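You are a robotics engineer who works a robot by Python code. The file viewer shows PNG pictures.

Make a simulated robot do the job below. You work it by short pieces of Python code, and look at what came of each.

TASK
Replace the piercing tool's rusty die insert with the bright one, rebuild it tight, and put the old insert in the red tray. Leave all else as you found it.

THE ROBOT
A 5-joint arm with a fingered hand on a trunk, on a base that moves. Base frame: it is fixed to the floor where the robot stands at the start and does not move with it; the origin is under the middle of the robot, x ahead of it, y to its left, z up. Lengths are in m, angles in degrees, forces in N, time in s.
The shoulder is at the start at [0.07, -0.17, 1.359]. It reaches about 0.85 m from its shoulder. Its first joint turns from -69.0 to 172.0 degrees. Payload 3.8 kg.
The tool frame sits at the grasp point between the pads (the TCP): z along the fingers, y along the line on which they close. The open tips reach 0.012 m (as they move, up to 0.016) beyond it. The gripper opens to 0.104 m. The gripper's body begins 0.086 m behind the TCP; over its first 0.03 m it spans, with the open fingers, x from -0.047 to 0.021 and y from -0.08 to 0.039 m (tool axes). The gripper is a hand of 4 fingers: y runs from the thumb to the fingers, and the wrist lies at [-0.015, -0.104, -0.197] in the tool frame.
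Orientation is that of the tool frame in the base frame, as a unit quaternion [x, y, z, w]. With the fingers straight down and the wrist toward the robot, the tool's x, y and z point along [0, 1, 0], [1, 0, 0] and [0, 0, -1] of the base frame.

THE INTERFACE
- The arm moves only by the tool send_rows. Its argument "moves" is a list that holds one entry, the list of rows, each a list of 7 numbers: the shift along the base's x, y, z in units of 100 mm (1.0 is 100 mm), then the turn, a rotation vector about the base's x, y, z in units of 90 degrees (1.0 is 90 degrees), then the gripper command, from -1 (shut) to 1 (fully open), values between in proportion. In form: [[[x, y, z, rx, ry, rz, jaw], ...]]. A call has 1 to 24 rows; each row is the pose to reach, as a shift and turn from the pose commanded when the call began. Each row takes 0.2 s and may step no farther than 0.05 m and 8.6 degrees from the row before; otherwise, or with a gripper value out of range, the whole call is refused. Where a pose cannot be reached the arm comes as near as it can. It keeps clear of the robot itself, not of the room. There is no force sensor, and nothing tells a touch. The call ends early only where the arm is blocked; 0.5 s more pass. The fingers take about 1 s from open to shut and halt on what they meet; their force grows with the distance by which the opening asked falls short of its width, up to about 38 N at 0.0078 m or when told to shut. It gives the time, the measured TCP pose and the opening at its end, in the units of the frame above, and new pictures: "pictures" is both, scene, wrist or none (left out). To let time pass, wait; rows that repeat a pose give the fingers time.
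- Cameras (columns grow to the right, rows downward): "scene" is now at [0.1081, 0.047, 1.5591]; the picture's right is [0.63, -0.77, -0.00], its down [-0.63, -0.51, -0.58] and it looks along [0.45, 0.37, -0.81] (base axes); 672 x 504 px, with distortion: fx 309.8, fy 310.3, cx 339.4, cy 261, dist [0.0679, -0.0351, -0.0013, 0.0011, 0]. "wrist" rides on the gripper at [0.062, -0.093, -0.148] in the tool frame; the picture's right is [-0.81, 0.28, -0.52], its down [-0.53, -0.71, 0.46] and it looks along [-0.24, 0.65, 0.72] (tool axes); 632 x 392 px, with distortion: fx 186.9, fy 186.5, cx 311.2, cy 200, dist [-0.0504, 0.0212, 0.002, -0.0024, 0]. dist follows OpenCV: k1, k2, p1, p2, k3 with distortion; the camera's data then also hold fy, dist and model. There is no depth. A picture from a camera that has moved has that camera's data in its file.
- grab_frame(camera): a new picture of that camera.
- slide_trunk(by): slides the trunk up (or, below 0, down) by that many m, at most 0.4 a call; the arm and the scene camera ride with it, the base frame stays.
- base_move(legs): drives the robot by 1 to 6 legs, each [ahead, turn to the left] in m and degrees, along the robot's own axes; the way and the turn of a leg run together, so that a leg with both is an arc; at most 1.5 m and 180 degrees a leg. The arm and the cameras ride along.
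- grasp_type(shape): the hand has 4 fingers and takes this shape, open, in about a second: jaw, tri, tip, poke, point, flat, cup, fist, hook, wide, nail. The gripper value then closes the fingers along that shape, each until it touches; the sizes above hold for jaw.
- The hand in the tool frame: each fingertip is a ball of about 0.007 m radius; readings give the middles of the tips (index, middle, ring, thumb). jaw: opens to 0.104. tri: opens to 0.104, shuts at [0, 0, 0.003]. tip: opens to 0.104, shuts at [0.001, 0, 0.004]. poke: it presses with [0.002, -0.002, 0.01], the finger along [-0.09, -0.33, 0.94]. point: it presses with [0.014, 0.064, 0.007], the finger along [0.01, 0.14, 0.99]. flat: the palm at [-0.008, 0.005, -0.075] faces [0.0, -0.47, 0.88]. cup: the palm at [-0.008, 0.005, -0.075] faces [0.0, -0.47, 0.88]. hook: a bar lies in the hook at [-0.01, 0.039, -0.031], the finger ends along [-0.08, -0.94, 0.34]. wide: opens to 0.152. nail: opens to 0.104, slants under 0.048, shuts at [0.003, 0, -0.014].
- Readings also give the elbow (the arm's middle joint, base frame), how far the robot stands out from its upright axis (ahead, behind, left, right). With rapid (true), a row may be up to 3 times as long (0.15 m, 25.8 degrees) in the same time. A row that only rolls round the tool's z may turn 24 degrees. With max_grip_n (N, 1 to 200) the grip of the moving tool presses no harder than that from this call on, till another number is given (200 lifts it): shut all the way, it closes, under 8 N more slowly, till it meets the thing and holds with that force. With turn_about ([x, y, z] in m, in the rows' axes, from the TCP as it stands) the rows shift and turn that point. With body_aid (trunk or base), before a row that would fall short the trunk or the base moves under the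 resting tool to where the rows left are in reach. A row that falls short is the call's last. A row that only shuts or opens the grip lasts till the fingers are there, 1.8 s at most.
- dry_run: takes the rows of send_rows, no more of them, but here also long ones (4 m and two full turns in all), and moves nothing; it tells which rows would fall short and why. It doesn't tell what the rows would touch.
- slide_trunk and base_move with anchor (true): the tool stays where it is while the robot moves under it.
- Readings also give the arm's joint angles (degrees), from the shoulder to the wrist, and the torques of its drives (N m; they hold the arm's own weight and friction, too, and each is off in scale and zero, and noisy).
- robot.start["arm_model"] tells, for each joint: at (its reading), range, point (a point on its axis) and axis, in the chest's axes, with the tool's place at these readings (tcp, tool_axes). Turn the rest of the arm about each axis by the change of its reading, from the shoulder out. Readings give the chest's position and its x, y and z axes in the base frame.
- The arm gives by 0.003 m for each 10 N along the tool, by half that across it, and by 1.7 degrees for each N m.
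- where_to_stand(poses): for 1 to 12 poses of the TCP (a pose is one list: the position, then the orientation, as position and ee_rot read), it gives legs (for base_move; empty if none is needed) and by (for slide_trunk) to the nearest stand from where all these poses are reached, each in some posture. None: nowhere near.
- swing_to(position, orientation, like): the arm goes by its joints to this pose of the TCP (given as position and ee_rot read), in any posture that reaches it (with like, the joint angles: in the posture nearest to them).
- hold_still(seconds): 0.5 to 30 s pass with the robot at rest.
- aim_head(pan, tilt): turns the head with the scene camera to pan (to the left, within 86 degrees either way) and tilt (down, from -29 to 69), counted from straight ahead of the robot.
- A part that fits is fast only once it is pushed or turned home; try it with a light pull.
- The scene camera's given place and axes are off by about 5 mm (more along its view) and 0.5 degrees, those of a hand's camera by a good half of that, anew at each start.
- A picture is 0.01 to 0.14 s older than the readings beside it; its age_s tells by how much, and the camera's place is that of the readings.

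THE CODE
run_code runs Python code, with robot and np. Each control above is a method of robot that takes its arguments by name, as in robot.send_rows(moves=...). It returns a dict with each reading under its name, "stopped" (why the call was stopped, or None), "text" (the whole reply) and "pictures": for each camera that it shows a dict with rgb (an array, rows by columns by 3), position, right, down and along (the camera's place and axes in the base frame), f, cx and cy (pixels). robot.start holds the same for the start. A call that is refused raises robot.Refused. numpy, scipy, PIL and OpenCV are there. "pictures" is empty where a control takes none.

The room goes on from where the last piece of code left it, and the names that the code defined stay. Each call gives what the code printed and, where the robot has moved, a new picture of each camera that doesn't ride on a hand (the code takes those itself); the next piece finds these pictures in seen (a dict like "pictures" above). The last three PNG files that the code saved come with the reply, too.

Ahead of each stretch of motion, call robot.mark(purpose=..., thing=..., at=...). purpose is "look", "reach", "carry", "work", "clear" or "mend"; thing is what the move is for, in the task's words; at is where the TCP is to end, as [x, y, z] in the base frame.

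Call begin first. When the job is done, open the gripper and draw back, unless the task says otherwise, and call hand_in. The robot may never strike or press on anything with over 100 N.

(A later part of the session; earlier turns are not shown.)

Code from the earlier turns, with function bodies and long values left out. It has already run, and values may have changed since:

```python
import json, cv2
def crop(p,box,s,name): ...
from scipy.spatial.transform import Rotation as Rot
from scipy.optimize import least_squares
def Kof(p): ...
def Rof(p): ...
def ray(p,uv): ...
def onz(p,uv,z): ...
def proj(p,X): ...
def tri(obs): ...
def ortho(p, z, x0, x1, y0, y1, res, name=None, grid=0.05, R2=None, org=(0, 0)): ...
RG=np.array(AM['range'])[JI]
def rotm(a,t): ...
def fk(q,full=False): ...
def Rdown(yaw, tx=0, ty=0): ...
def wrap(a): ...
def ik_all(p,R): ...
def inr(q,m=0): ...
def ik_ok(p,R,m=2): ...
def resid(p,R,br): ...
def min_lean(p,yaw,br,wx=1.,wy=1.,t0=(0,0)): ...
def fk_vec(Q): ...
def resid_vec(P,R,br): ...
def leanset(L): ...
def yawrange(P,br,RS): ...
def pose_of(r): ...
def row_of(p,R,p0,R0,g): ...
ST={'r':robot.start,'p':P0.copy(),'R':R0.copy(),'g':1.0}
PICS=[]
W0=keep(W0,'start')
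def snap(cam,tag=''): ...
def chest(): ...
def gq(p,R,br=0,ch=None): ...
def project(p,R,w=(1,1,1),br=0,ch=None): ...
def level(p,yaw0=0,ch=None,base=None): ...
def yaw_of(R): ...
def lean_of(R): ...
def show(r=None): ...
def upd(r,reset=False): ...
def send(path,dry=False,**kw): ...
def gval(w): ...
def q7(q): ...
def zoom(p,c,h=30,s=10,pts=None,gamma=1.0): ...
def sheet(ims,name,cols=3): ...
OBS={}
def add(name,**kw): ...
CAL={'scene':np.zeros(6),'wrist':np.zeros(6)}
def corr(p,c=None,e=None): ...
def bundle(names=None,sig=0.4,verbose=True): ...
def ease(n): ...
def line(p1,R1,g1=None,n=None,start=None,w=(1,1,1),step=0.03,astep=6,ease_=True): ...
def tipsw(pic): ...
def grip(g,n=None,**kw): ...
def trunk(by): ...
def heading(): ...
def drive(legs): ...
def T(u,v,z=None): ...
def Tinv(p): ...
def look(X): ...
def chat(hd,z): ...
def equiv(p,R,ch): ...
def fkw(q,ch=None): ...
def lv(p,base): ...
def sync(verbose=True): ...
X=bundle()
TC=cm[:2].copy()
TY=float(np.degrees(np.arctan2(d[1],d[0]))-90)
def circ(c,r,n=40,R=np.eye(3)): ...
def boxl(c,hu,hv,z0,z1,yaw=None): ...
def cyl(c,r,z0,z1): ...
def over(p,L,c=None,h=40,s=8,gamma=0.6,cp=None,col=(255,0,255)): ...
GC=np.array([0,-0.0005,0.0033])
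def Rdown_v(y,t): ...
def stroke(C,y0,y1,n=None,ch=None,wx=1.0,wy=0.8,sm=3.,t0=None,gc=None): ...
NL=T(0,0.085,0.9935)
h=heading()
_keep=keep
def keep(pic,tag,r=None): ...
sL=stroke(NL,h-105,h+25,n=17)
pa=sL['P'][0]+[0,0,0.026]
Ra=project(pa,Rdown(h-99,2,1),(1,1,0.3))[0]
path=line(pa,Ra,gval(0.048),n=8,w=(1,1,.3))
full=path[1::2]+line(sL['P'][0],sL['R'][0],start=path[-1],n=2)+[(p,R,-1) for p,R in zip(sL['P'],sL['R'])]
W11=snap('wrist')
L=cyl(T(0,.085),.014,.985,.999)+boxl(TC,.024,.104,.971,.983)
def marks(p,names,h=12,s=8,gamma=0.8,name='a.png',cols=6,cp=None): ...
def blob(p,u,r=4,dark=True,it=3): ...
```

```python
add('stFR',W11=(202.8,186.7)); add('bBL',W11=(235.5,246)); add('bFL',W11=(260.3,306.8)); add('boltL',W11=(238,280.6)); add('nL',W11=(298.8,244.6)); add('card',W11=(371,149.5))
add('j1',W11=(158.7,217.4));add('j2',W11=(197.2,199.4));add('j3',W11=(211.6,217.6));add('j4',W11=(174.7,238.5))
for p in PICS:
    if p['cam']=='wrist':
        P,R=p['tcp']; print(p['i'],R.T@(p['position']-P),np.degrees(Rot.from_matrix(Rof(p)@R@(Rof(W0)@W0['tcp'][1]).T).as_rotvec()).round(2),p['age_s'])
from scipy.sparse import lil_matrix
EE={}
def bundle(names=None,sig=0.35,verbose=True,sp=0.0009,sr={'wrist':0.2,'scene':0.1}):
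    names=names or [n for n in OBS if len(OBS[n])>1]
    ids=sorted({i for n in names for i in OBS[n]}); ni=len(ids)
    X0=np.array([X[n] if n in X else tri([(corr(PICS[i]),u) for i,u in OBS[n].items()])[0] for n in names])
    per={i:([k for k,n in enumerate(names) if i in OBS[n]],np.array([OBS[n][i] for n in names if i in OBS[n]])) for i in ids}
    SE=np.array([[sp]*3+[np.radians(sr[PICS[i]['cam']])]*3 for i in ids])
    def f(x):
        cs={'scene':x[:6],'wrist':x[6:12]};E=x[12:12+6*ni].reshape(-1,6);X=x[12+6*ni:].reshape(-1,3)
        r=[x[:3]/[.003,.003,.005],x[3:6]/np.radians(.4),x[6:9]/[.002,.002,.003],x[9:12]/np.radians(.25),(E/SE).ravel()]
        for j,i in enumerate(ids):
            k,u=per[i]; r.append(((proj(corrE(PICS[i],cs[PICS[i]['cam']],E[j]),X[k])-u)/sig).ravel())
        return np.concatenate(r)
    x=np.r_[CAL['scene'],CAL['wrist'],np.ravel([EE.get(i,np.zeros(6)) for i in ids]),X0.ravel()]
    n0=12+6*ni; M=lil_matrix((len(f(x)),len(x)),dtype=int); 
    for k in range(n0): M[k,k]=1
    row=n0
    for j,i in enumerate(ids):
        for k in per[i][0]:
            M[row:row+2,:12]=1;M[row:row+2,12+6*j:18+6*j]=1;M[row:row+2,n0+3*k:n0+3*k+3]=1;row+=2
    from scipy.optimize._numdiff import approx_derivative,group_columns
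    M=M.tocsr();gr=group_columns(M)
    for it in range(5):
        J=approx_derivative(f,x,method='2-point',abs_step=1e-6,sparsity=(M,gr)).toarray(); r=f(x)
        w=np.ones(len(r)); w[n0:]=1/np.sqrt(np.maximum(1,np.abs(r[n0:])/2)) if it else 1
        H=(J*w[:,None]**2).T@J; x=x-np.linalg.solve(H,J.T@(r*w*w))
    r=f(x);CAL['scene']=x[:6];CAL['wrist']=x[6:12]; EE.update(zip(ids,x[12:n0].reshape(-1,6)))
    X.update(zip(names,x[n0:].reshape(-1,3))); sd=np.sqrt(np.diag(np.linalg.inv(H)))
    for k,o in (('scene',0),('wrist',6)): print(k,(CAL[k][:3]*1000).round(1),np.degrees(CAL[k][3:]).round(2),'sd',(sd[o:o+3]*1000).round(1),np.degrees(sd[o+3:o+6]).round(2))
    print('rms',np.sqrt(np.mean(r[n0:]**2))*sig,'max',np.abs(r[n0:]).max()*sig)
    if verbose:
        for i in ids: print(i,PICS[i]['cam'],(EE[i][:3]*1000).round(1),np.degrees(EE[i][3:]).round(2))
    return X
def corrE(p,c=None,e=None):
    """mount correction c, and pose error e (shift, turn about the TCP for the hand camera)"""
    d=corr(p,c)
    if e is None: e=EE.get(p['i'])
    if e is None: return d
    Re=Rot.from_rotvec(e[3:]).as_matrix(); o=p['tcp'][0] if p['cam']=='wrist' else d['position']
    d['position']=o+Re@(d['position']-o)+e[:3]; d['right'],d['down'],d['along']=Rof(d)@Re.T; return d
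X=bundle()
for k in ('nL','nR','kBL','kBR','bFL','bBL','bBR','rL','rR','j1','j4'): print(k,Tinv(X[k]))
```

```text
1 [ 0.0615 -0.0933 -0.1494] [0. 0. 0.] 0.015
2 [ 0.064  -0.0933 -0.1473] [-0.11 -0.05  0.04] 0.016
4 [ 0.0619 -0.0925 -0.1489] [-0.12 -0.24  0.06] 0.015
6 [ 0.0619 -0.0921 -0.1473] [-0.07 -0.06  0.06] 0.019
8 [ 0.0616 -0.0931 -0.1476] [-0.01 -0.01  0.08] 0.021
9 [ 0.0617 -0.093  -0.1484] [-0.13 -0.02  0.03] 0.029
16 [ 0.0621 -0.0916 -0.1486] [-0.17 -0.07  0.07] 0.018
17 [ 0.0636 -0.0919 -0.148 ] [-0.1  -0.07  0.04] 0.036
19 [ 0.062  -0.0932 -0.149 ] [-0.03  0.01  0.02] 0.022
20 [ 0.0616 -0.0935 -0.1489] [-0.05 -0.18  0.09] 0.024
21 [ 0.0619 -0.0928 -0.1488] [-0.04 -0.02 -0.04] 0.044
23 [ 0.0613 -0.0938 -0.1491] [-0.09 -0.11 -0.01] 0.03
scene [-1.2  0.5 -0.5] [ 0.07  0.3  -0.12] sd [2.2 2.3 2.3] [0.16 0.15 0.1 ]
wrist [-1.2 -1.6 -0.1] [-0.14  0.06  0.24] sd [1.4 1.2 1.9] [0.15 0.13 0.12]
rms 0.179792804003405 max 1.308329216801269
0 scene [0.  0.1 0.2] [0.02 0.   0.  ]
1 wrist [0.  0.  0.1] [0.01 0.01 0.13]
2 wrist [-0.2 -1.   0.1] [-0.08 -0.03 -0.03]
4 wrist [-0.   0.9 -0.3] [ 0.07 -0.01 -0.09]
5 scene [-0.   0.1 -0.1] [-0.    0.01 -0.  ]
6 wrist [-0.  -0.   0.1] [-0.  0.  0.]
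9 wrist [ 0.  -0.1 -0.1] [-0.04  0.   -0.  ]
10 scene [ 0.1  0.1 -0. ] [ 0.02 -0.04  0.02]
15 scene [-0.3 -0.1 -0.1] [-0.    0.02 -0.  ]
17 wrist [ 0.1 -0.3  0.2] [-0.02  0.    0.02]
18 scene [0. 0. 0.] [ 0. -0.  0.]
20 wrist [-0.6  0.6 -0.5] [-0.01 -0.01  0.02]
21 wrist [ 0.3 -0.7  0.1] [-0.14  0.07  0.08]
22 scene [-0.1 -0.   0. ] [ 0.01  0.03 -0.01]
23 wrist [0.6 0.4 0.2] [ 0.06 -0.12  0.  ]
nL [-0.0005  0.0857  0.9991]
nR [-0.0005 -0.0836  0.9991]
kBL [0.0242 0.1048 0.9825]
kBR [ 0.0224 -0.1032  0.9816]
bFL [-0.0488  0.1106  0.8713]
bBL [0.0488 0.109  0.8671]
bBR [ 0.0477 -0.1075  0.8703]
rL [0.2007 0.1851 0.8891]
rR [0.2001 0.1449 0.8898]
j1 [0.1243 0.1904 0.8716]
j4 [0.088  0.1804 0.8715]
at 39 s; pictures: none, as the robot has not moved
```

```python
def recentre():
    global TC,TY
    cm=(X['nL']+X['nR'])/2; d=X['nL']-X['nR']; TC=cm[:2].copy(); TY=float(np.degrees(np.arctan2(d[1],d[0]))-90); print(TC,TY,np.linalg.norm(d))
recentre()
wp=[p for p in PICS if p['cam']=='wrist']
CAM_T=np.mean([p['tcp'][1].T@(p['position']-p['tcp'][0]) for p in wp],0); CAM_R=Rot.from_matrix([Rof(p)@p['tcp'][1] for p in wp]).mean().as_matrix()
def tool_of(p):
    R=Rof(p).T@CAM_R; return np.array(p['position'])-R@CAM_T,R
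NL=T(0,0.0847,0.9935)
sL=stroke(NL,h-105,h+25,n=17,t0=sL['t'])
sync()
send(line(sL['P'][0],sL['R'][0],n=3))
W12=snap('wrist')
robot.mark(purpose='work',thing='left nut of the piercing tool',at=sL['P'][-1].tolist())
grip(-1,30)
W13=snap('wrist')
L=cyl(T(0,.0847),.014,.985,.999)
sheet([over(p,L,T(0,.085,.99),(40,45),7,0.5) for p in (W12,W13)],'a.png')
for p in (W11,W12,W13): print((tool_of(p)[0]-p['cmd'][0])*1000,(p['tcp'][0]-p['cmd'][0])*1000)
```

```text
[0.4641 0.3403] 15.671695172252115 0.16932888799714885
sync shift [-0.6  0.2 -0.4] spread [0.6 0.5 0.3] meas-cmd [ 0.4 -1.3 -0.3] rot [ 0.21 -0.04  0.21]
t 40.9 p [0.441  0.4206 0.9969] yaw -41.32 lean [1.81 0.44] err [-0.6 -0.8  0.1] open 0.0488 q [ -19.4   34.3  117.5 -109.5  113.3] tq [ 1.57  9.95  4.8  -0.21  0.05] chest [-0.041, 0.3546, 1.4798] hd 63.47 stopped None
t 42.8 p [0.4411 0.4213 0.9984] yaw -41.22 lean [1.92 0.49] err [-0.5 -0.1  1.6] open 0.0174 q [ -19.5   34.3  117.5 -109.4  113.3] tq [ 0.84 10.16  4.04 -0.67  0.02] chest [-0.0402, 0.3562, 1.479] hd 63.48 stopped None
[[0.0091, 0.0144, 0.0047], [-0.01, 0.0143, 0.0028], [-0.0252, -0.0073, -0.0598], [0.0006, -0.017, 0.0025]]
[-1.4937 -1.2736 -0.0131] [-0.2498 -1.0707 -0.6836]
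[ 0.787  -1.3792  1.2791] [-0.6357 -0.8161  0.1175]
[ 0.4807 -0.7922  0.9677] [-0.5357 -0.1161  1.6175]
at 43 s; pictures: scene, a.png
```

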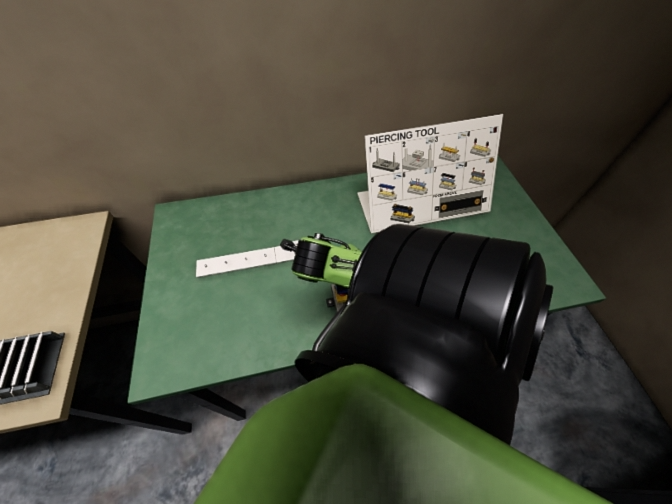

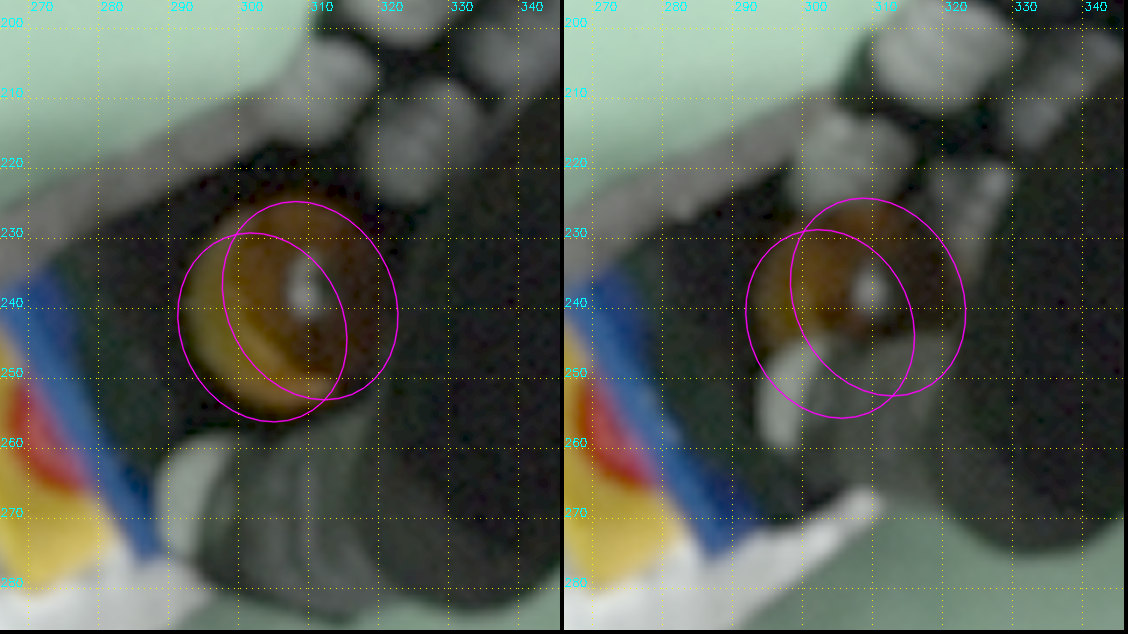

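```python
def spath(s,g,dz0=0,dz1=0,rev=False,idx=None):
    n=len(s['y']); idx=list(idx if idx is not None else (range(n-2,-1,-1) if rev else range(1,n)))
    return [(s['P'][i]+[0,0,dz0+(dz1-dz0)*(k+1)/len(idx)],s['R'][i],g) for k,i in enumerate(idx)]
pth=spath(sL,-1,0,0.0005)
print(max(np.degrees(Rot.from_matrix(a[1]@b[1].T).magnitude()) for a,b in zip(pth[1:],pth[:-1])))
send(pth); print(ST['r']['fingertips'])
W14=snap('wrist')
grip(gval(0.042))
W15=snap('wrist')
sheet([over(p,L,T(0,.085,.99),(40,45),7,0.5) for p in (W14,W15)],'a.png'); crop(W15,(0,0,632,392),2,'b.png')
```

```text
8.213637391625815
t 46.5 p [0.4346 0.4225 0.9972] yaw 88.73 lean [ 6.74 -2.14] err [-6.5 -0.2 -0. ] open 0.015 q [-62.   87.8 110.3  -9.3  64.5] tq [ 3.41  9.75 -2.57 -1.6  -0.27] chest [-0.0432, 0.3545, 1.4798] hd 63.46 stopped None
[[0.0076, 0.0104, 0.0014], [-0.0122, 0.0156, 0.0032], [-0.0256, -0.0038, -0.0662], [-0.0021, -0.0181, 0.0029]]
t 48.2 p [0.441  0.4229 0.9961] yaw 88.59 lean [ 6.97 -2.38] err [-0.1  0.2 -1.1] open 0.0437 q [-62.   88.2 109.8  -9.4  64.8] tq [2.6  8.32 1.79 0.22 0.05] chest [-0.0399, 0.355, 1.4798] hd 63.46 stopped None
[[0.0083, 0.0287, 0.0039], [-0.0095, 0.0282, 0.0031], [-0.0255, -0.0075, -0.0565], [-0.0005, -0.0285, 0.0029]]
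at 48 s; pictures: scene, a.png, b.png
```

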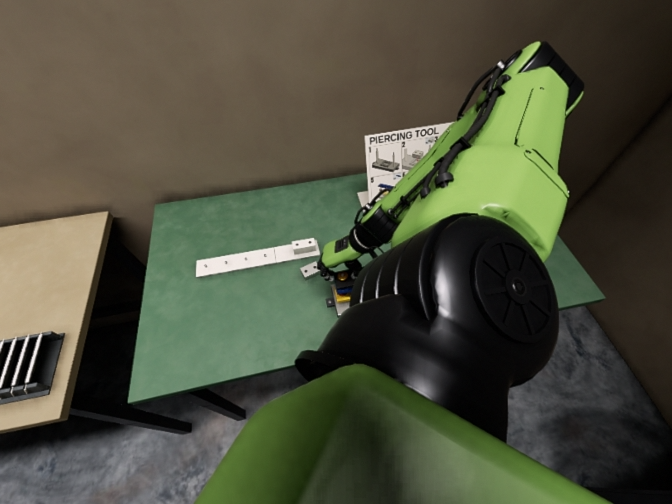

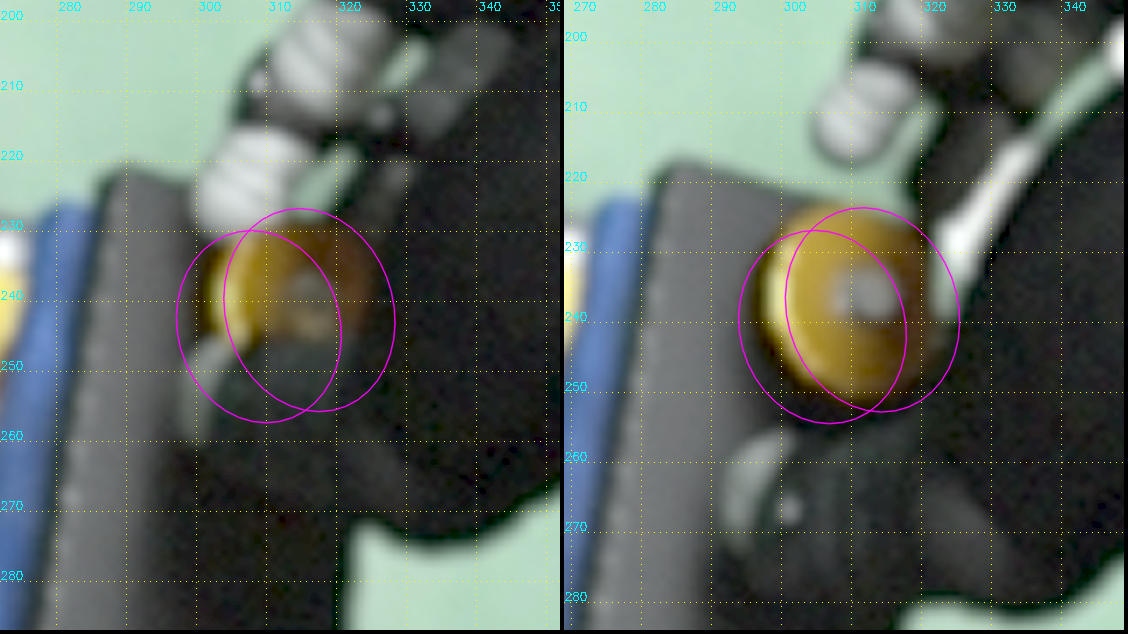

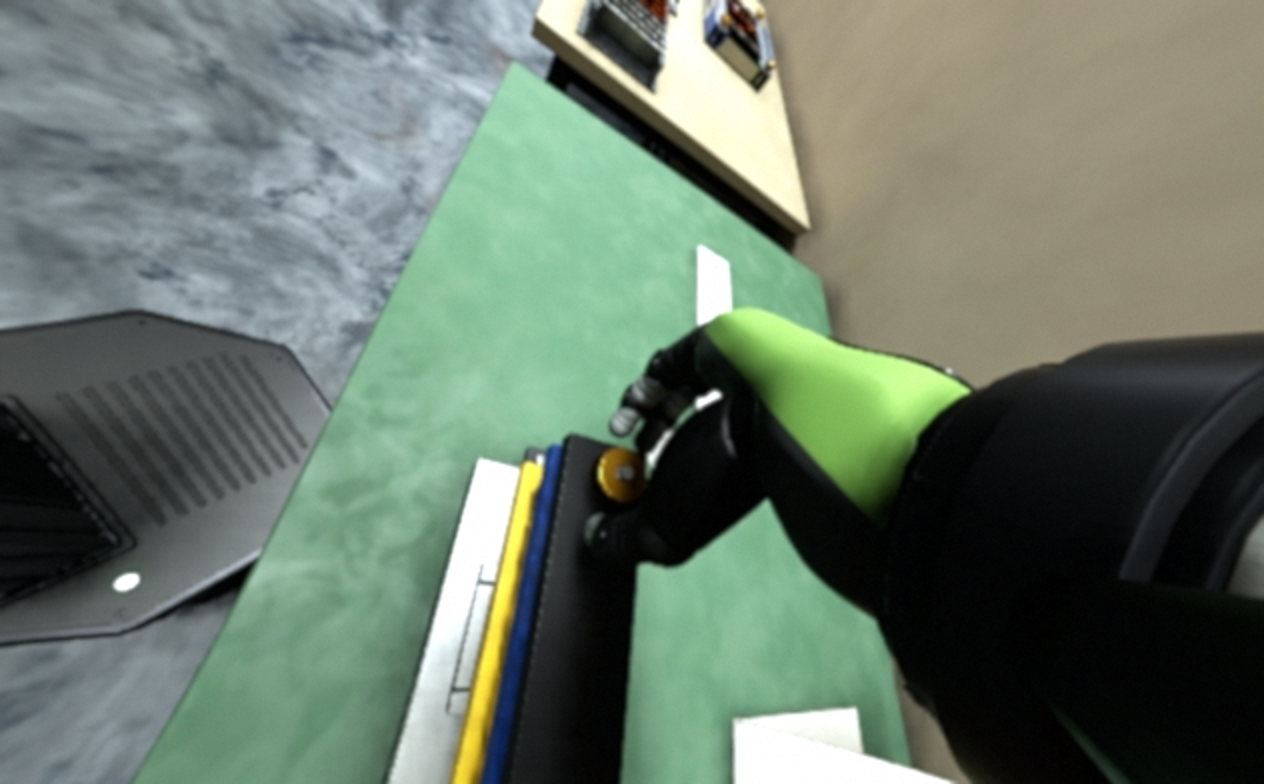

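```python
go=gval(0.044)
pth=spath(sL,go,0.002,0.002,rev=True); pth[-1]=(sL['P'][0],sL['R'][0],go)
send(pth)
W16=snap('wrist')
sheet([zoom(p,(300,243),(40,35),8,None,0.5) for p in (W12,W16)]+[zoom(p,(305,240),(20,20),14,None,0.5) for p in (W12,W16)],'a.png',2)
```

```text
t 48.5 p [0.4409 0.4223 0.9967] yaw 86.06 lean [ 7.03 -2.42] err [-0.7  0.9 -0.1] open 0.0444 q [-61.7  87.6 110.5 -11.2  66.5] tq [2.79 8.29 2.04 0.22 0.11] chest [-0.0398, 0.355, 1.4798] hd 63.47 stopped None
time: 48.5
position: [0.4409, 0.4223, 0.9967]
ee_rot: [0.033, 0.997, -0.062, 0.019]
opening: 0.0444
shape: tri
fingertips: [[0.0083, 0.0287, 0.0039], [-0.009, 0.0291, 0.0022], [-0.0255, -0.0075, -0.0565], [-0.0004, -0.0295, 0.0037]]
joint angles: [-61.7, 87.6, 0.0, 110.5, 0.0, -11.2, 66.5]
joint torques: [2.79, 8.29, -0.46, 2.04, -0.07, 0.22, 0.11]
elbow: [0.4453, 0.1925, 1.4471]
out of reach, approached as far as the arm can: row 1 (row 1: the arm can't take that pose from this posture; short by 0.003 m and 5.0 degrees)
joints allow a turn about the tool's z of: [10.0, -10.0]
trunk travel left (down, up): [-0.932, 0.008]
robot x, y, heading: [-0.0419, 0.3573, 63.6]
stands out: [0.345, 0.272, 0.309, 0.572]
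chest position: [-0.0398, 0.355, 1.4798]
chest axes: [[0.4467, 0.8947, 0.0], [-0.8947, 0.4467, 0.0003], [0.0003, -0.0001, 1.0]]
head pan, tilt: [-60.5, 57.4]
Traceback (most recent call last):
  File "code39", line 4, in <module>
    send(pth)
    ~~~~^^^^^
  File "code9", line 58, in send
    if r['stopped'] or 'short' in r['text']: print(r['text']); raise RuntimeError('stopped')
                                                               ^^^^^^^^^^^^^^^^^^^^^^^^^^^^^
RuntimeError: stopped
at 49 s; pictures: scene
```

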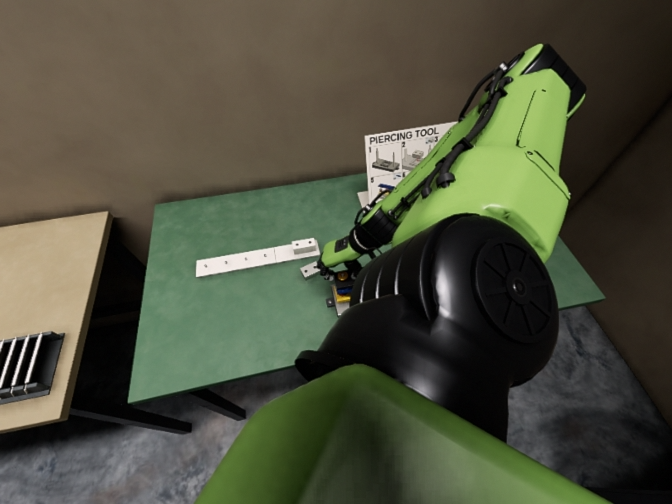

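```python
def rows_of(seg,p0=None,R0_=None): return [[float(v) for v in row_of(np.array(p),R,ST['p'],ST['R'],g)] for p,R,g in seg]
def send(path,dry=False,check=True,quiet=False,**kw):
    if check or dry:
        idx=np.unique(np.round(np.linspace(0,len(path)-1,min(24,len(path)))).astype(int))
        t=robot.dry_run(moves=[rows_of([path[i] for i in idx])])['text'].split('\n')[0]
        if dry: print(t); return
        if 'every row' not in t: raise RuntimeError('dry: '+t)
    k=-(-len(path)//24); m=-(-len(path)//k)
    for i in range(0,len(path),m):
        seg=path[i:i+m]
        r=robot.send_rows(moves=[rows_of(seg)],**kw)
        ST['p'],ST['R'],ST['g']=np.array(seg[-1][0],float),seg[-1][1],seg[-1][2]
        bad=r['stopped'] or 'short' in r['text'] or 'out of reach' in r['text']
        upd(r,reset=bool(bad))
        if bad: print(r['text']); sync(); raise RuntimeError('stopped')
    return ST['r']
ST['p'],ST['R']=pose_of(ST['r']); sync()
NL=T(0,0.0847,0.9935)
sB=stroke(NL,h-105,yaw_of(ST['R']),n=17,t0=sL['t']); print(np.c_[sB['y']-h,sB['t'],sB['Q']].round(1)[-4:])
pth=spath(sB,go,rev=True)
send(pth)
W16=snap('wrist')
sheet([zoom(p,(300,243),(40,35),8,None,0.5) for p in (W12,W16)]+[zoom(p,(305,240),(20,20),14,None,0.5) for p in (W12,W16)],'a.png',2)
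```

```text
sync shift [ 0.   1.5 -1.4] spread [0.5 0.4 0.8] meas-cmd [-0.  -1.5  1.4] rot [0. 0. 0.]
[[ -1.3   4.8  -2.7 -57.2  77.6 116.4 -29.3  77.2]
 [  6.6   5.8  -3.1 -58.9  81.3 114.8 -23.9  73.9]
 [ 14.6   6.7  -3.4 -60.3  84.5 113.2 -18.6  69.9]
 [ 22.6   6.1  -3.2   nan   nan 111.    nan   nan]]
t 52.1 p [0.4409 0.4205 0.9957] yaw -41.84 lean [1.7  0.13] err [-0.7 -0.9 -1.1] open 0.0446 q [ -19.1   34.1  117.1 -110.   113.4] tq [ 1.86  9.23  4.31 -0.22  0.1 ] chest [-0.0398, 0.3564, 1.4791] hd 63.47 stopped None
at 52 s; pictures: scene, a.png
```

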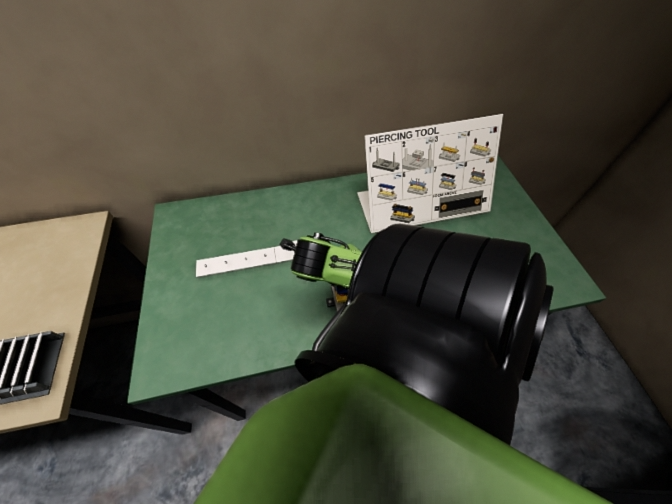

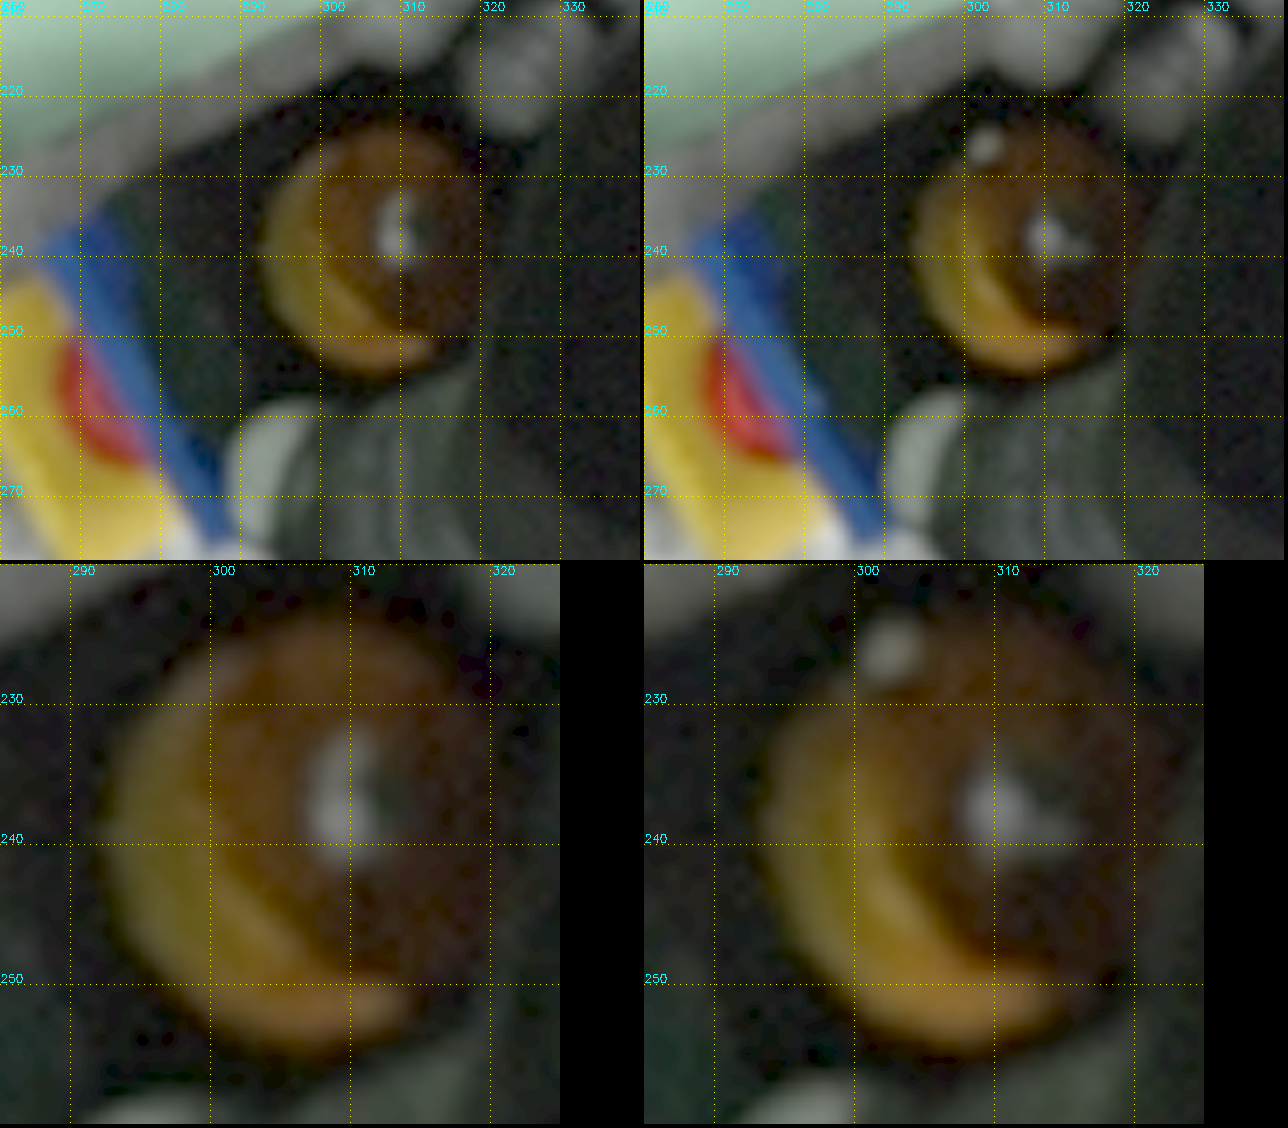

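```python
def shift(a,b,box,ch=None):
    x0,y0,x1,y1=box
    f=lambda p: cv2.GaussianBlur(np.sqrt(p['rgb'].astype('f4')),(0,0),0.8)
    A=f(a)[y0:y1,x0:x1];B=f(b); yy,xx=np.mgrid[y0:y1,x0:x1].astype('f4')
    def r(d):
        v=cv2.remap(B,xx+np.float32(d[0]),yy+np.float32(d[1]),cv2.INTER_CUBIC); return (v*d[2]-A).ravel()
    from scipy.ndimage import map_coordinates
    def r(d):
        v=np.stack([map_coordinates(B[...,c],[yy+d[1],xx+d[0]],order=1) for c in range(3)],-1); return (v*d[2]-A).ravel()
    return least_squares(r,[0.1,0.1,1.],diff_step=None,x_scale=[1,1,.1],jac='3-point').x[:2].round(2)
def rise(a,b): print('plates',shift(a,b,(262,228,288,275)),'nut side',shift(a,b,(288,230,299,252)),'nut',shift(a,b,(288,222,318,257)))
rise(W12,W16)
print('px per mm of rise',(proj(corr(W12),T(0,.0847,1.0))-proj(corr(W12),T(0,.0847,.999))))
sL=stroke(NL,h-105,h+15,n=16,t0=sL['t'][:16]); print(np.c_[sL['y']-h,sL['t'],sL['Q']].round(1)[[0,-2,-1]])
sync()
send([(sL['P'][0],sL['R'][0],-1)]*1,max_grip_n=25); print(ST['r']['fingertips'])
```

```text
plates [ 0.35 -0.57] nut side [1.08 0.18] nut [ 0.77 -0.28]
px per mm of rise [[ 0.5209 -0.2931]]
[[-105.     1.7    0.1  -19.3   34.3  117.2 -109.7  113.3]
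 [   7.     6.3   -3.9  -59.1   81.8  115.3  -25.    73.6]
 [  15.     7.4   -4.4  -60.6   85.1  113.9  -20.1   69.6]]
sync shift [ 0.1 -0.  -0.1] spread [0.4 0.7 0.9] meas-cmd [-0.8 -0.9 -1. ] rot [-0.1  -0.14 -0.31]
t 52.7 p [0.4411 0.42   0.9956] yaw -41.69 lean [ 1.64 -0.02] err [-0.5 -1.4 -1.2] open 0.0338 q [ -19.1   34.2  117.1 -109.9  113.3] tq [ 1.39 10.03  5.21 -0.14  0.12] chest [-0.0399, 0.356, 1.4791] hd 63.47 stopped None
[[0.0084, 0.0227, 0.0038], [-0.008, 0.0242, 0.0028], [-0.0255, -0.0075, -0.0565], [0.0002, -0.0235, 0.0023]]
at 53 s; pictures: scene
```

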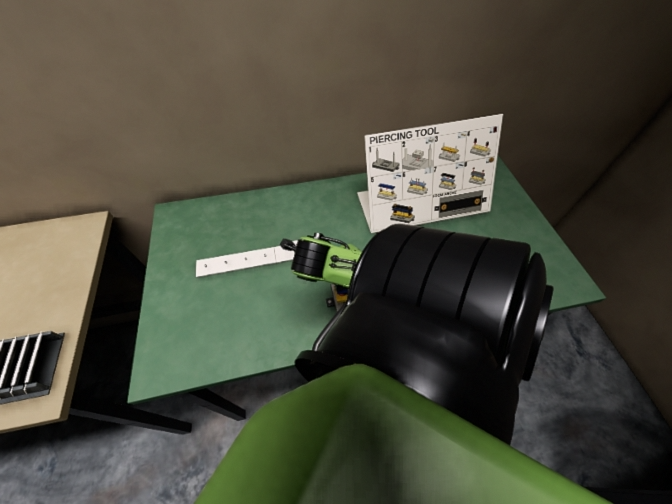

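```python
CHS=[(np.array(v),Rot.from_euler('z',63.47,degrees=True).as_matrix()) for v in ([-0.0398,0.3543,1.4786],[-0.0395,0.3539,1.4786],[-0.0398,0.3542,1.4796],[-0.041,0.3545,1.4798],[-0.0402,0.3562,1.479],[-0.0399,0.355,1.4798],[-0.0398,0.3564,1.4791])]
def chest():
    return np.mean([c for c,C in CHS],0),Rot.from_matrix([C for c,C in CHS]).mean().as_matrix()
def chest_raw(r):
    u,s,vt=np.linalg.svd(np.array(r['chest axes']).T); return np.array(r['chest position']),u@vt
def upd(r,reset=False):
    ST['r']=r; c=chest_raw(r)
    if np.linalg.norm(c[0]-CHS[-1][0])>0.0003: CHS.append(c)
    if reset: ST['p'],ST['R']=pose_of(r)
    show(r); return r
def trunk(by):
    r=robot.slide_trunk(by=float(by)); ST['p']=ST['p']+[0,0,by]; CHS[:]=[(c+[0,0,by],C) for c,C in CHS]; return upd(r)
def drive(legs):
    c0,C0=chest()
    r=robot.base_move(legs=[[float(a),float(b)] for a,b in legs]); ST['r']=r
    c1,C1=chest_raw(r); c1[2]=c0[2]; CHS[:]=[(c1,C1)]; M=C1@C0.T
    ST['p']=c1+M@(ST['p']-c0); ST['R']=M@ST['R']
    upd(r); sync(); return r
sL=stroke(NL,h-105,h+15,n=16,t0=sL['t']); print(np.c_[sL['y']-h,sL['t'],sL['Q']].round(1)[[0,-2,-1]])
grip(-1,25)
send(spath(sL,-1)); print(ST['r']['fingertips'])
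W17=snap('wrist')
grip(go); W18=snap('wrist')
send(spath(sL,go,rev=True))
W19=snap('wrist'); rise(W12,W19); rise(W16,W19)
sheet([zoom(p,(305,240),(22,22),10,None,0.5) for p in (W12,W16,W19,W15,W17,W18)],'a.png',3)
```

```text
[[-105.     1.8    0.1  -19.1   34.2  117.  -109.7  113.1]
 [   7.     6.    -3.4  -58.9   81.6  114.9  -24.1   73.7]
 [  15.     6.9   -3.8  -60.4   84.8  113.4  -18.9   69.7]]
t 53.8 p [0.4416 0.4207 0.9956] yaw -41.69 lean [ 1.64 -0.02] err [-0.  -0.7 -1.2] open 0.0178 q [ -19.2   34.2  117.1 -109.8  113.3] tq [ 1.42 10.15  4.68 -0.16  0.15] chest [-0.0411, 0.3552, 1.4797] hd 63.47 stopped None
[[0.0092, 0.014, 0.004], [-0.0089, 0.0139, 0.0036], [-0.0245, -0.007, -0.058], [-0.0012, -0.0186, 0.0029]]
t 57.3 p [0.4409 0.4236 0.9966] yaw 77.95 lean [ 6.53 -3.69] err [-0.3  0.9 -0.1] open 0.0164 q [-60.1  84.4 113.2 -18.7  69.7] tq [0.68 8.15 2.81 0.45 0.14] chest [-0.0396, 0.3551, 1.4789] hd 63.47 stopped None
[[0.0092, 0.014, 0.004], [-0.0097, 0.0132, 0.0023], [-0.0248, -0.004, -0.0659], [-0.0012, -0.0186, 0.0029]]
t 58.7 p [0.4418 0.4224 0.9975] yaw 77.93 lean [ 6.77 -3.6 ] err [ 0.6 -0.3  0.8] open 0.0439 q [-60.4  84.8 113.3 -18.9  70.1] tq [2.36 8.99 2.27 0.19 0.08] chest [-0.0401, 0.3552, 1.4789] hd 63.47 stopped None
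[[0.0089, 0.0287, 0.004], [-0.0084, 0.0291, 0.0048], [-0.0246, -0.0068, -0.0556], [0.0006, -0.0302, 0.0029]]
t 62.2 p [0.4408 0.4218 0.9984] yaw -42.10 lean [1.7  0.13] err [-0.8  0.4  1.6] open 0.0439 q [ -19.    34.1  117.1 -110.1  113.5] tq [ 1.66  9.    4.46 -0.26  0.13] chest [-0.0404, 0.3548, 1.4802] hd 63.47 stopped None
plates [ 0.42 -0.52] nut side [0.92 0.22] nut [ 0.66 -0.41]
plates [0.09 0.06] nut side [-0.11  0.11] nut [-0.15 -0.14]
at 62 s; pictures: scene, a.png
```

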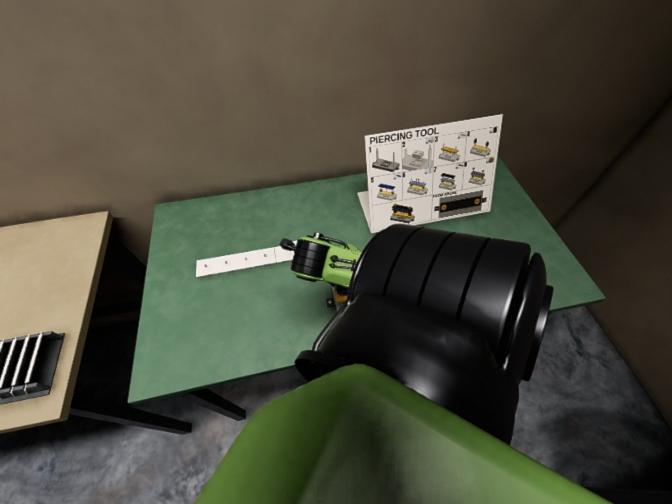

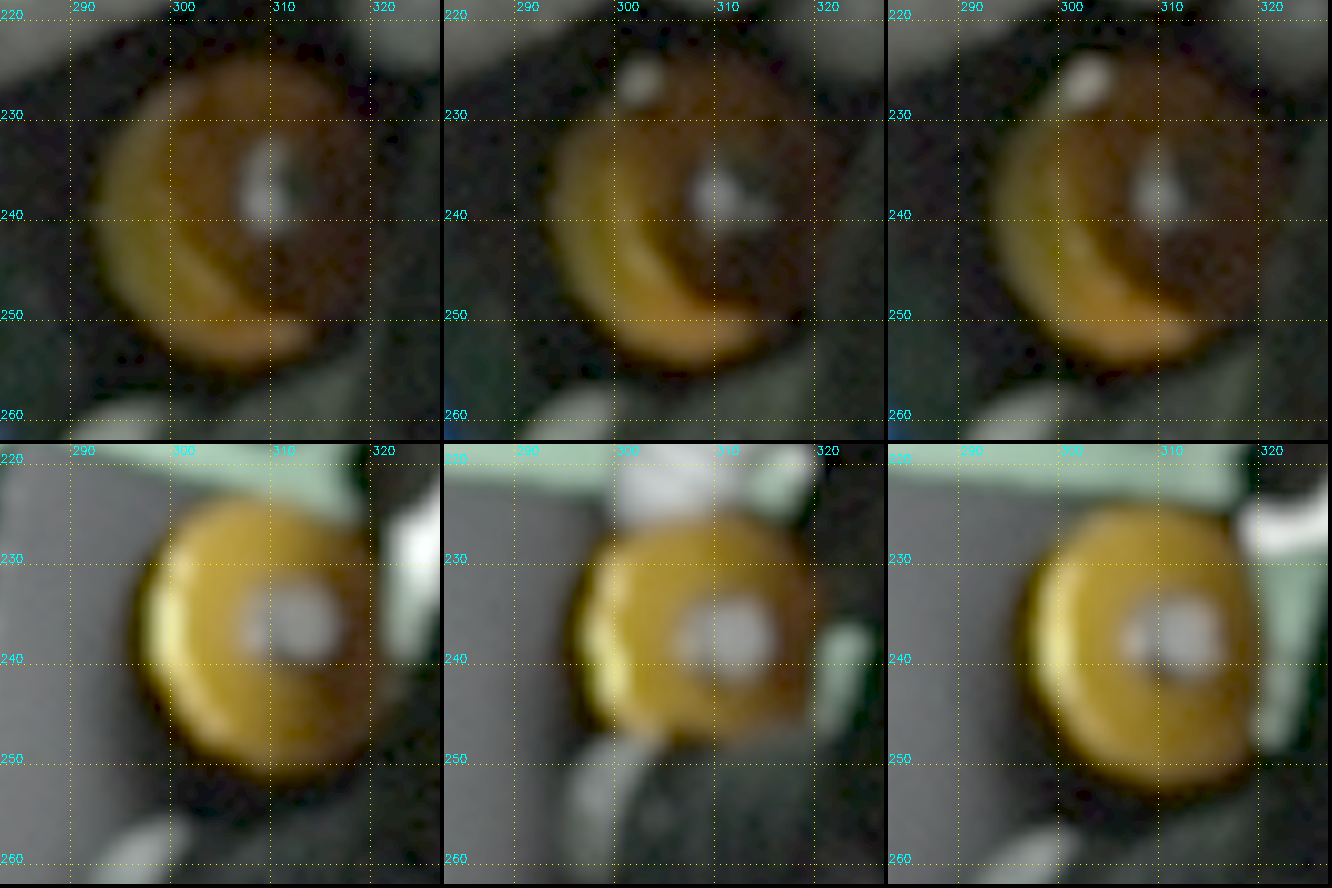

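```python
grip(-1,12); W20=snap('wrist')
p=ST['p']+[0,0,0.004]; send(line(p,project(p,ST['R'],(1,1,.3))[0],n=1)); print(ST['r']['fingertips'])
W21=snap('wrist'); rise(W20,W21)
sheet([zoom(p,(300,243),(40,35),8,None,0.5) for p in (W20,W21)],'a.png',2)
```

```text
t 63.9 p [0.4409 0.4215 0.998 ] yaw -41.84 lean [1.7  0.13] err [-0.7  0.1  1.2] open 0.0191 q [ -19.    34.1  117.  -109.9  113.4] tq [ 2.11  9.61  4.81 -0.13  0.1 ] chest [-0.0402, 0.3545, 1.4802] hd 63.47 stopped None
[[0.0086, 0.0158, 0.0043], [-0.0087, 0.0147, 0.0038], [-0.0253, -0.0061, -0.0602], [0.0002, -0.019, 0.0038]]
t 64.6 p [0.4418 0.4206 0.9997] yaw -41.94 lean [1.56 0.44] err [ 0.2 -0.8 -1.1] open 0.0181 q [ -19.2   34.4  117.5 -110.2  113.7] tq [ 3.81 13.47  6.02 -0.11  0.24] chest [-0.0399, 0.3548, 1.48] hd 63.47 stopped None
[[0.0092, 0.0135, 0.0041], [-0.0092, 0.0141, 0.0042], [-0.025, -0.0043, -0.0653], [0.0002, -0.019, 0.0038]]
plates [-0.56  1.41] nut side [-0.82  0.93] nut [-0.51  1.43]
at 65 s; pictures: scene, a.png
```

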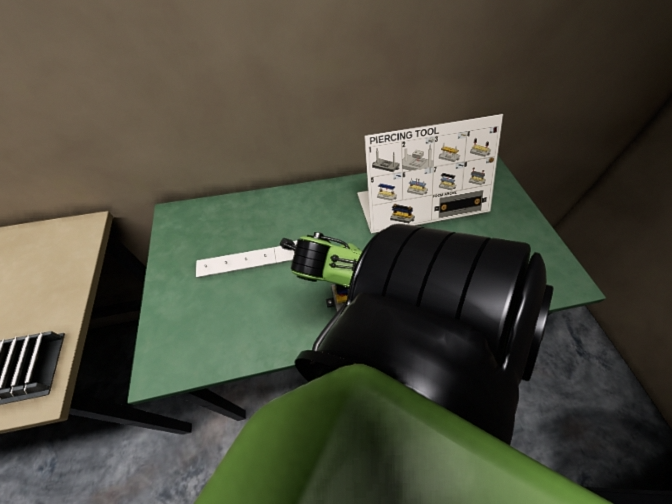

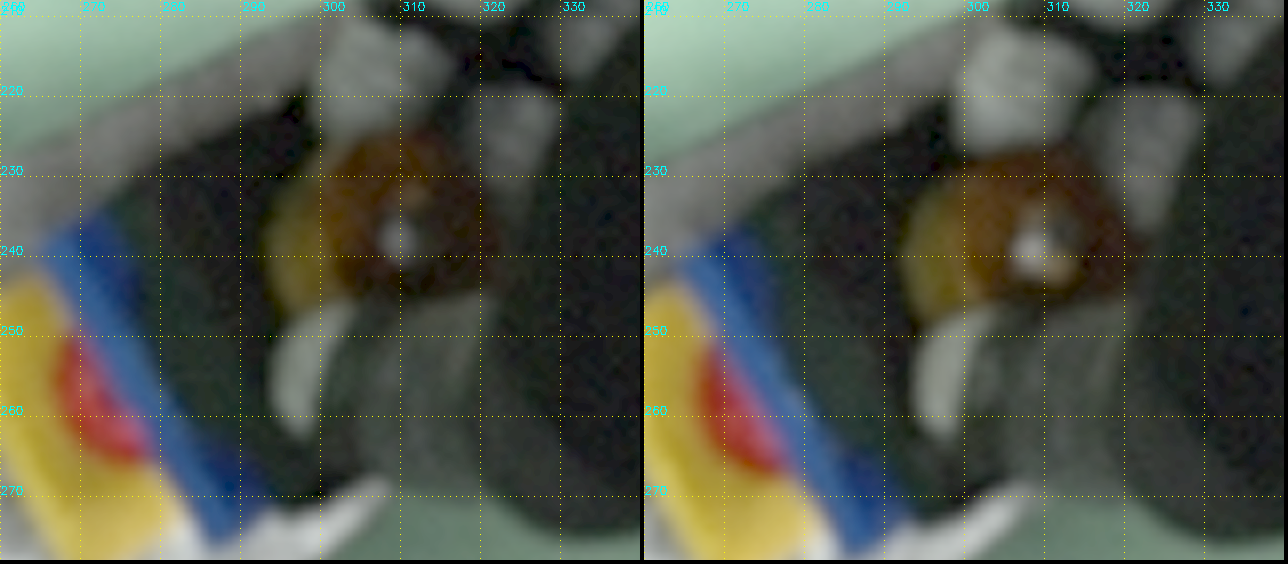

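```python
def zstroke(C,y0,y1,dz0,dz1,n=16,t0=None,**kw):
    Cs=np.array(C)+np.outer(np.linspace(dz0,dz1,n),[0,0,1]); return stroke(Cs,y0,y1,n=n,t0=t0,**kw)
s=zstroke(NL,h-105,h+13,0.003,0.003,t0=sL['t']); print(np.c_[s['y']-h,s['t'],s['Q']].round(1)[[0,-2,-1]])
send(spath(s,-1),max_grip_n=20); print(ST['r']['fingertips'])
W22=snap('wrist')
grip(go); W23=snap('wrist')
sheet([zoom(p,(305,240),(22,22),10,None,0.6) for p in (W17,W18,W22,W23)],'a.png',4)
```

```text
[[-105.     1.6    0.1  -19.    34.3  117.4 -110.3  113.1]
 [   5.1    6.3   -4.8  -58.8   81.5  116.6  -27.9   74.5]
 [  13.     5.6   -4.4    nan    nan  114.6    nan    nan]]
Traceback (most recent call last):
  File "code44", line 5, in <module>
    send(spath(s,-1),max_grip_n=20); print(ST['r']['fingertips'])
    ~~~~^^^^^^^^^^^^^^^^^^^^^^^^^^^
  File "code40", line 8, in send
    if 'every row' not in t: raise RuntimeError('dry: '+t)
                             ^^^^^^^^^^^^^^^^^^^^^^^^^^^^^
RuntimeError: dry: would fall short: row 15 (row 15: the arm can't take that pose from this posture; short by 0.002 m and 4.0 degrees; no clear posture reaches the last pose from here; it does with the tool turned by [-4.0, -14.0, 1.0] degrees about the base axes; with body_aid the robot looks for a place from which the rows are in reach)
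at 65 s; pictures: scene
```

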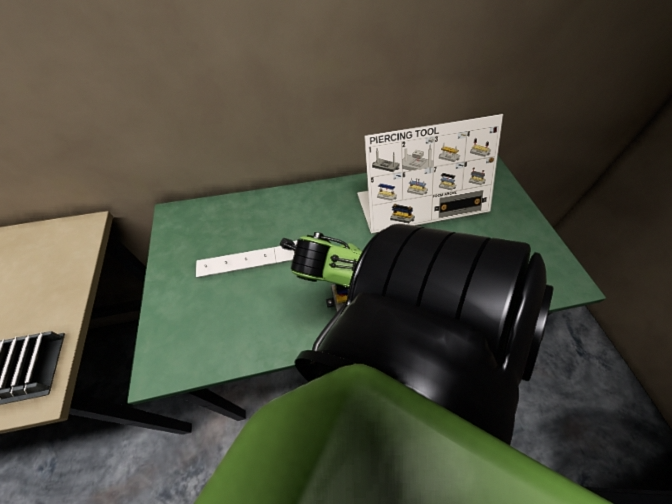

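```python
def yawlean_v(R):
    y=np.degrees(np.arctan2(R[:,1,1],R[:,0,1])); B=Rdown_v(y,np.zeros((len(y),2)))
    return y,np.degrees(Rot.from_matrix(B.transpose(0,2,1)@R).as_rotvec())[:,:2]
def jplan(Cs,ys,Q0,wl=(1,0.8),wy=10.,sm=3.,gc=None,ch=None,lean0=None,q2max=86,sq=0.3):
    c,Cc=ch or chest(); gc=GC if gc is None else np.array(gc); n=len(ys); lean0=np.zeros((n,2)) if lean0 is None else lean0
    lo=RG[:,0]+2;hi=RG[:,1]-2; hi[1]=q2max
    def ev(x):
        P,R=fk_vec(x.reshape(-1,5)); return P@Cc.T+c,Cc@R
    def f(x):
        Q=x.reshape(-1,5);P,R=ev(x); y,t=yawlean_v(R); t=t-lean0
        lo_=np.tile(lo,(n,1)); lo_[:,1]=-9.3-np.clip(Q[:,0]-20,0,30)*0.25
        lim=np.maximum(0,lo_-Q)+np.maximum(0,Q-hi)
        return np.r_[((P+R@gc-Cs)*2e5).ravel(),wrap(y-ys)*wy,(t*wl).ravel(),sm*np.diff(t,axis=0).ravel(),30*lim.ravel(),sq*np.diff(Q,2,axis=0).ravel()]
    s=least_squares(f,np.ravel(Q0).astype(float),method='lm'); P,R=ev(s.x); y,t=yawlean_v(R)
    return dict(y=y,t=t,P=P,R=R,Q=s.x.reshape(-1,5),e=np.abs(P+R@gc-Cs).max())
QREF=(sL['y']-h,sL['Q'].copy())
def nstroke(C,r0,r1,dz0=0,dz1=0,n=None,ch=None,**kw):
    c,Cc=ch or chest(); hd=np.degrees(np.arctan2(Cc[1,0],Cc[0,0])); n=n or int(np.ceil(abs(r1-r0)/8.1))+1
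    rel=np.linspace(r0,r1,n); Q0=np.stack([np.interp(rel,QREF[0],QREF[1][:,k]) for k in range(5)],1)
    return jplan(np.array(C)+np.outer(np.linspace(dz0,dz1,n),[0,0,1]),rel+hd,Q0,ch=ch,**kw)
for r1,dz,zc,qm in ((13,0.003,0,86),(13,0.003,0.007,86),(25,0.003,0.007,86),(90,0.003,0.007,145)):
    c,Cc=chest(); s=nstroke(NL,-105,r1,dz,dz,ch=(c+[0,0,zc],Cc),q2max=qm); print(r1,zc,s['e']); print(np.c_[s['y']-h,s['t'],s['Q']].round(1)[[0,5,10,-3,-2,-1] if r1<50 else slice(None)])
```

```text
13 0 2.9052251682148977e-07
[[-105.     1.6   -0.2  -18.8   34.3  117.3 -110.5  112.8]
 [ -65.7    1.2   -0.4  -34.1   44.7  123.5  -83.    93.6]
 [ -26.3    1.6   -1.6  -50.3   64.9  121.5  -49.4   84.9]
 [  -2.7    5.1   -3.7  -57.3   78.3  117.6  -32.1   78.4]
 [   5.1    6.4   -4.4  -59.    82.1  116.3  -27.3   75. ]
 [  13.     7.7   -5.1  -60.6   85.6  115.1  -22.8   71.2]]
13 0.007 9.448239102205491e-08
[[-105.     2.1   -0.1  -19.    33.9  116.2 -109.   112.9]
 [ -65.7    1.7   -0.1  -33.9   44.   122.2  -81.6   93.2]
 [ -26.3    1.5   -0.6  -49.6   63.   120.   -47.3   83.6]
 [  -2.7    3.9   -1.3  -56.3   75.5  115.3  -27.9   77. ]
 [   5.1    4.6   -1.4  -57.9   78.9  113.4  -21.8   73.7]
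 [  13.     4.9   -1.4  -59.2   81.6  111.4  -15.6   69.7]]
25 0.007 2.0824477253711393e-07
[[-105.     2.1   -0.1  -19.    33.9  116.2 -109.   112.9]
 [ -66.8    1.8   -0.1  -33.4   43.6  122.2  -82.5   93.6]
 [ -28.5    1.4   -0.6  -48.8   61.7  120.3  -49.2   83.9]
 [   9.7    4.8   -1.5  -58.7   80.5  112.3  -18.3   71.4]
 [  17.4    4.7   -1.5  -59.7   82.6  110.3  -12.2   66.9]
 [  25.     3.7   -1.6  -60.2   83.7  108.    -5.7   61.4]]
90 0.007 4.993269423492208e-06
[[-105.     2.    -0.2  -19.    33.9  116.2 -109.1  112.9]
 [ -97.2    2.4   -0.2  -21.8   35.4  118.  -104.3  108.3]
 [ -89.4    2.5   -0.2  -24.6   37.1  119.4  -99.2  104. ]
 [ -81.6    2.4   -0.2  -27.6   39.1  120.7  -93.8  100. ]
 [ -73.8    2.1   -0.2  -30.6   41.3  121.6  -88.1   96.3]
 [ -66.     1.7   -0.3  -33.6   43.8  122.2  -82.1   93.1]
 [ -58.2    1.3   -0.4  -36.8   46.7  122.5  -75.7   90.3]
 [ -50.4    1.    -0.5  -39.9   50.   122.5  -69.1   87.9]
 [ -42.6    0.9   -0.7  -43.1   53.7  122.1  -62.3   85.9]
 [ -34.8    1.    -0.9  -46.1   57.7  121.3  -55.4   84.2]
 [ -27.     1.4   -1.2  -48.9   61.9  120.3  -48.7   82.5]
 [ -19.2    2.    -1.6  -51.4   66.1  119.   -42.2   80.6]
 [ -11.4    2.7   -2.   -53.6   70.1  117.6  -36.1   78.1]
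 [  -3.6    3.4   -2.6  -55.4   73.7  116.1  -30.4   75.1]
 [   4.2    4.1   -3.2  -56.9   76.8  114.6  -24.9   71.4]
 [  12.     4.5   -3.8  -58.2   79.4  113.1  -19.7   67. ]
 [  19.8    4.7   -4.7  -59.1   81.4  111.6  -14.6   61.8]
 [  27.6    4.5   -5.8  -59.8   82.8  110.2   -9.9   55.8]
 [  35.4    4.    -7.5  -60.3   83.5  108.9   -5.5   49. ]
 [  43.2    3.6   -9.9  -60.7   83.9  107.8   -1.6   41.3]
 [  51.     3.5  -13.1  -61.    83.9  107.1    1.5   33. ]
 [  58.8    4.1  -16.8  -61.5   83.8  106.6    3.8   24.1]
 [  66.5    5.4  -21.   -61.9   83.7  106.4    5.5   14.7]
 [  74.3    7.6  -25.4  -62.5   83.4  106.3    6.7    4.7]
 [  82.1   10.6  -30.1  -63.    82.8  106.2    7.6   -6.3]
 [  89.2   14.3  -35.   -63.2   81.3  106.     8.4  -18.1]]
at 65 s; pictures: none, as the robot has not moved
```

```python
s=nstroke(NL,-105,10,0.003,0.003)
send(spath(s,-1),max_grip_n=20); print(ST['r']['fingertips'])
W22=snap('wrist')
grip(go); W23=snap('wrist')
sheet([zoom(p,(305,240),(22,22),8,None,0.6) for p in (W17,W18,W22,W23)],'a.png',4)
```

```text
t 68.1 p [0.441  0.4237 0.9993] yaw 73.10 lean [ 7.04 -4.87] err [-0.2  0.9 -0.4] open 0.0154 q [-59.8  84.  115.7 -24.8  72.7] tq [2.34 8.65 1.95 0.14 0.  ] chest [-0.0405, 0.3546, 1.4789] hd 63.47 stopped None
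[[0.0095, 0.0131, 0.0027], [-0.0084, 0.0121, 0.0036], [-0.0248, -0.0039, -0.0658], [-0.0008, -0.0186, 0.0027]]
t 69.5 p [0.4413 0.4233 0.9996] yaw 72.84 lean [ 7.39 -4.83] err [ 0.1  0.5 -0.1] open 0.0453 q [-60.1  84.7 115.8 -25.1  73.5] tq [2.37 8.55 2.23 0.18 0.15] chest [-0.0404, 0.3545, 1.4789] hd 63.47 stopped None
[[0.0091, 0.0293, 0.0041], [-0.0089, 0.0289, 0.0037], [-0.0255, -0.0059, -0.0566], [0.0, -0.0311, 0.0036]]
at 70 s; pictures: scene, a.png
```

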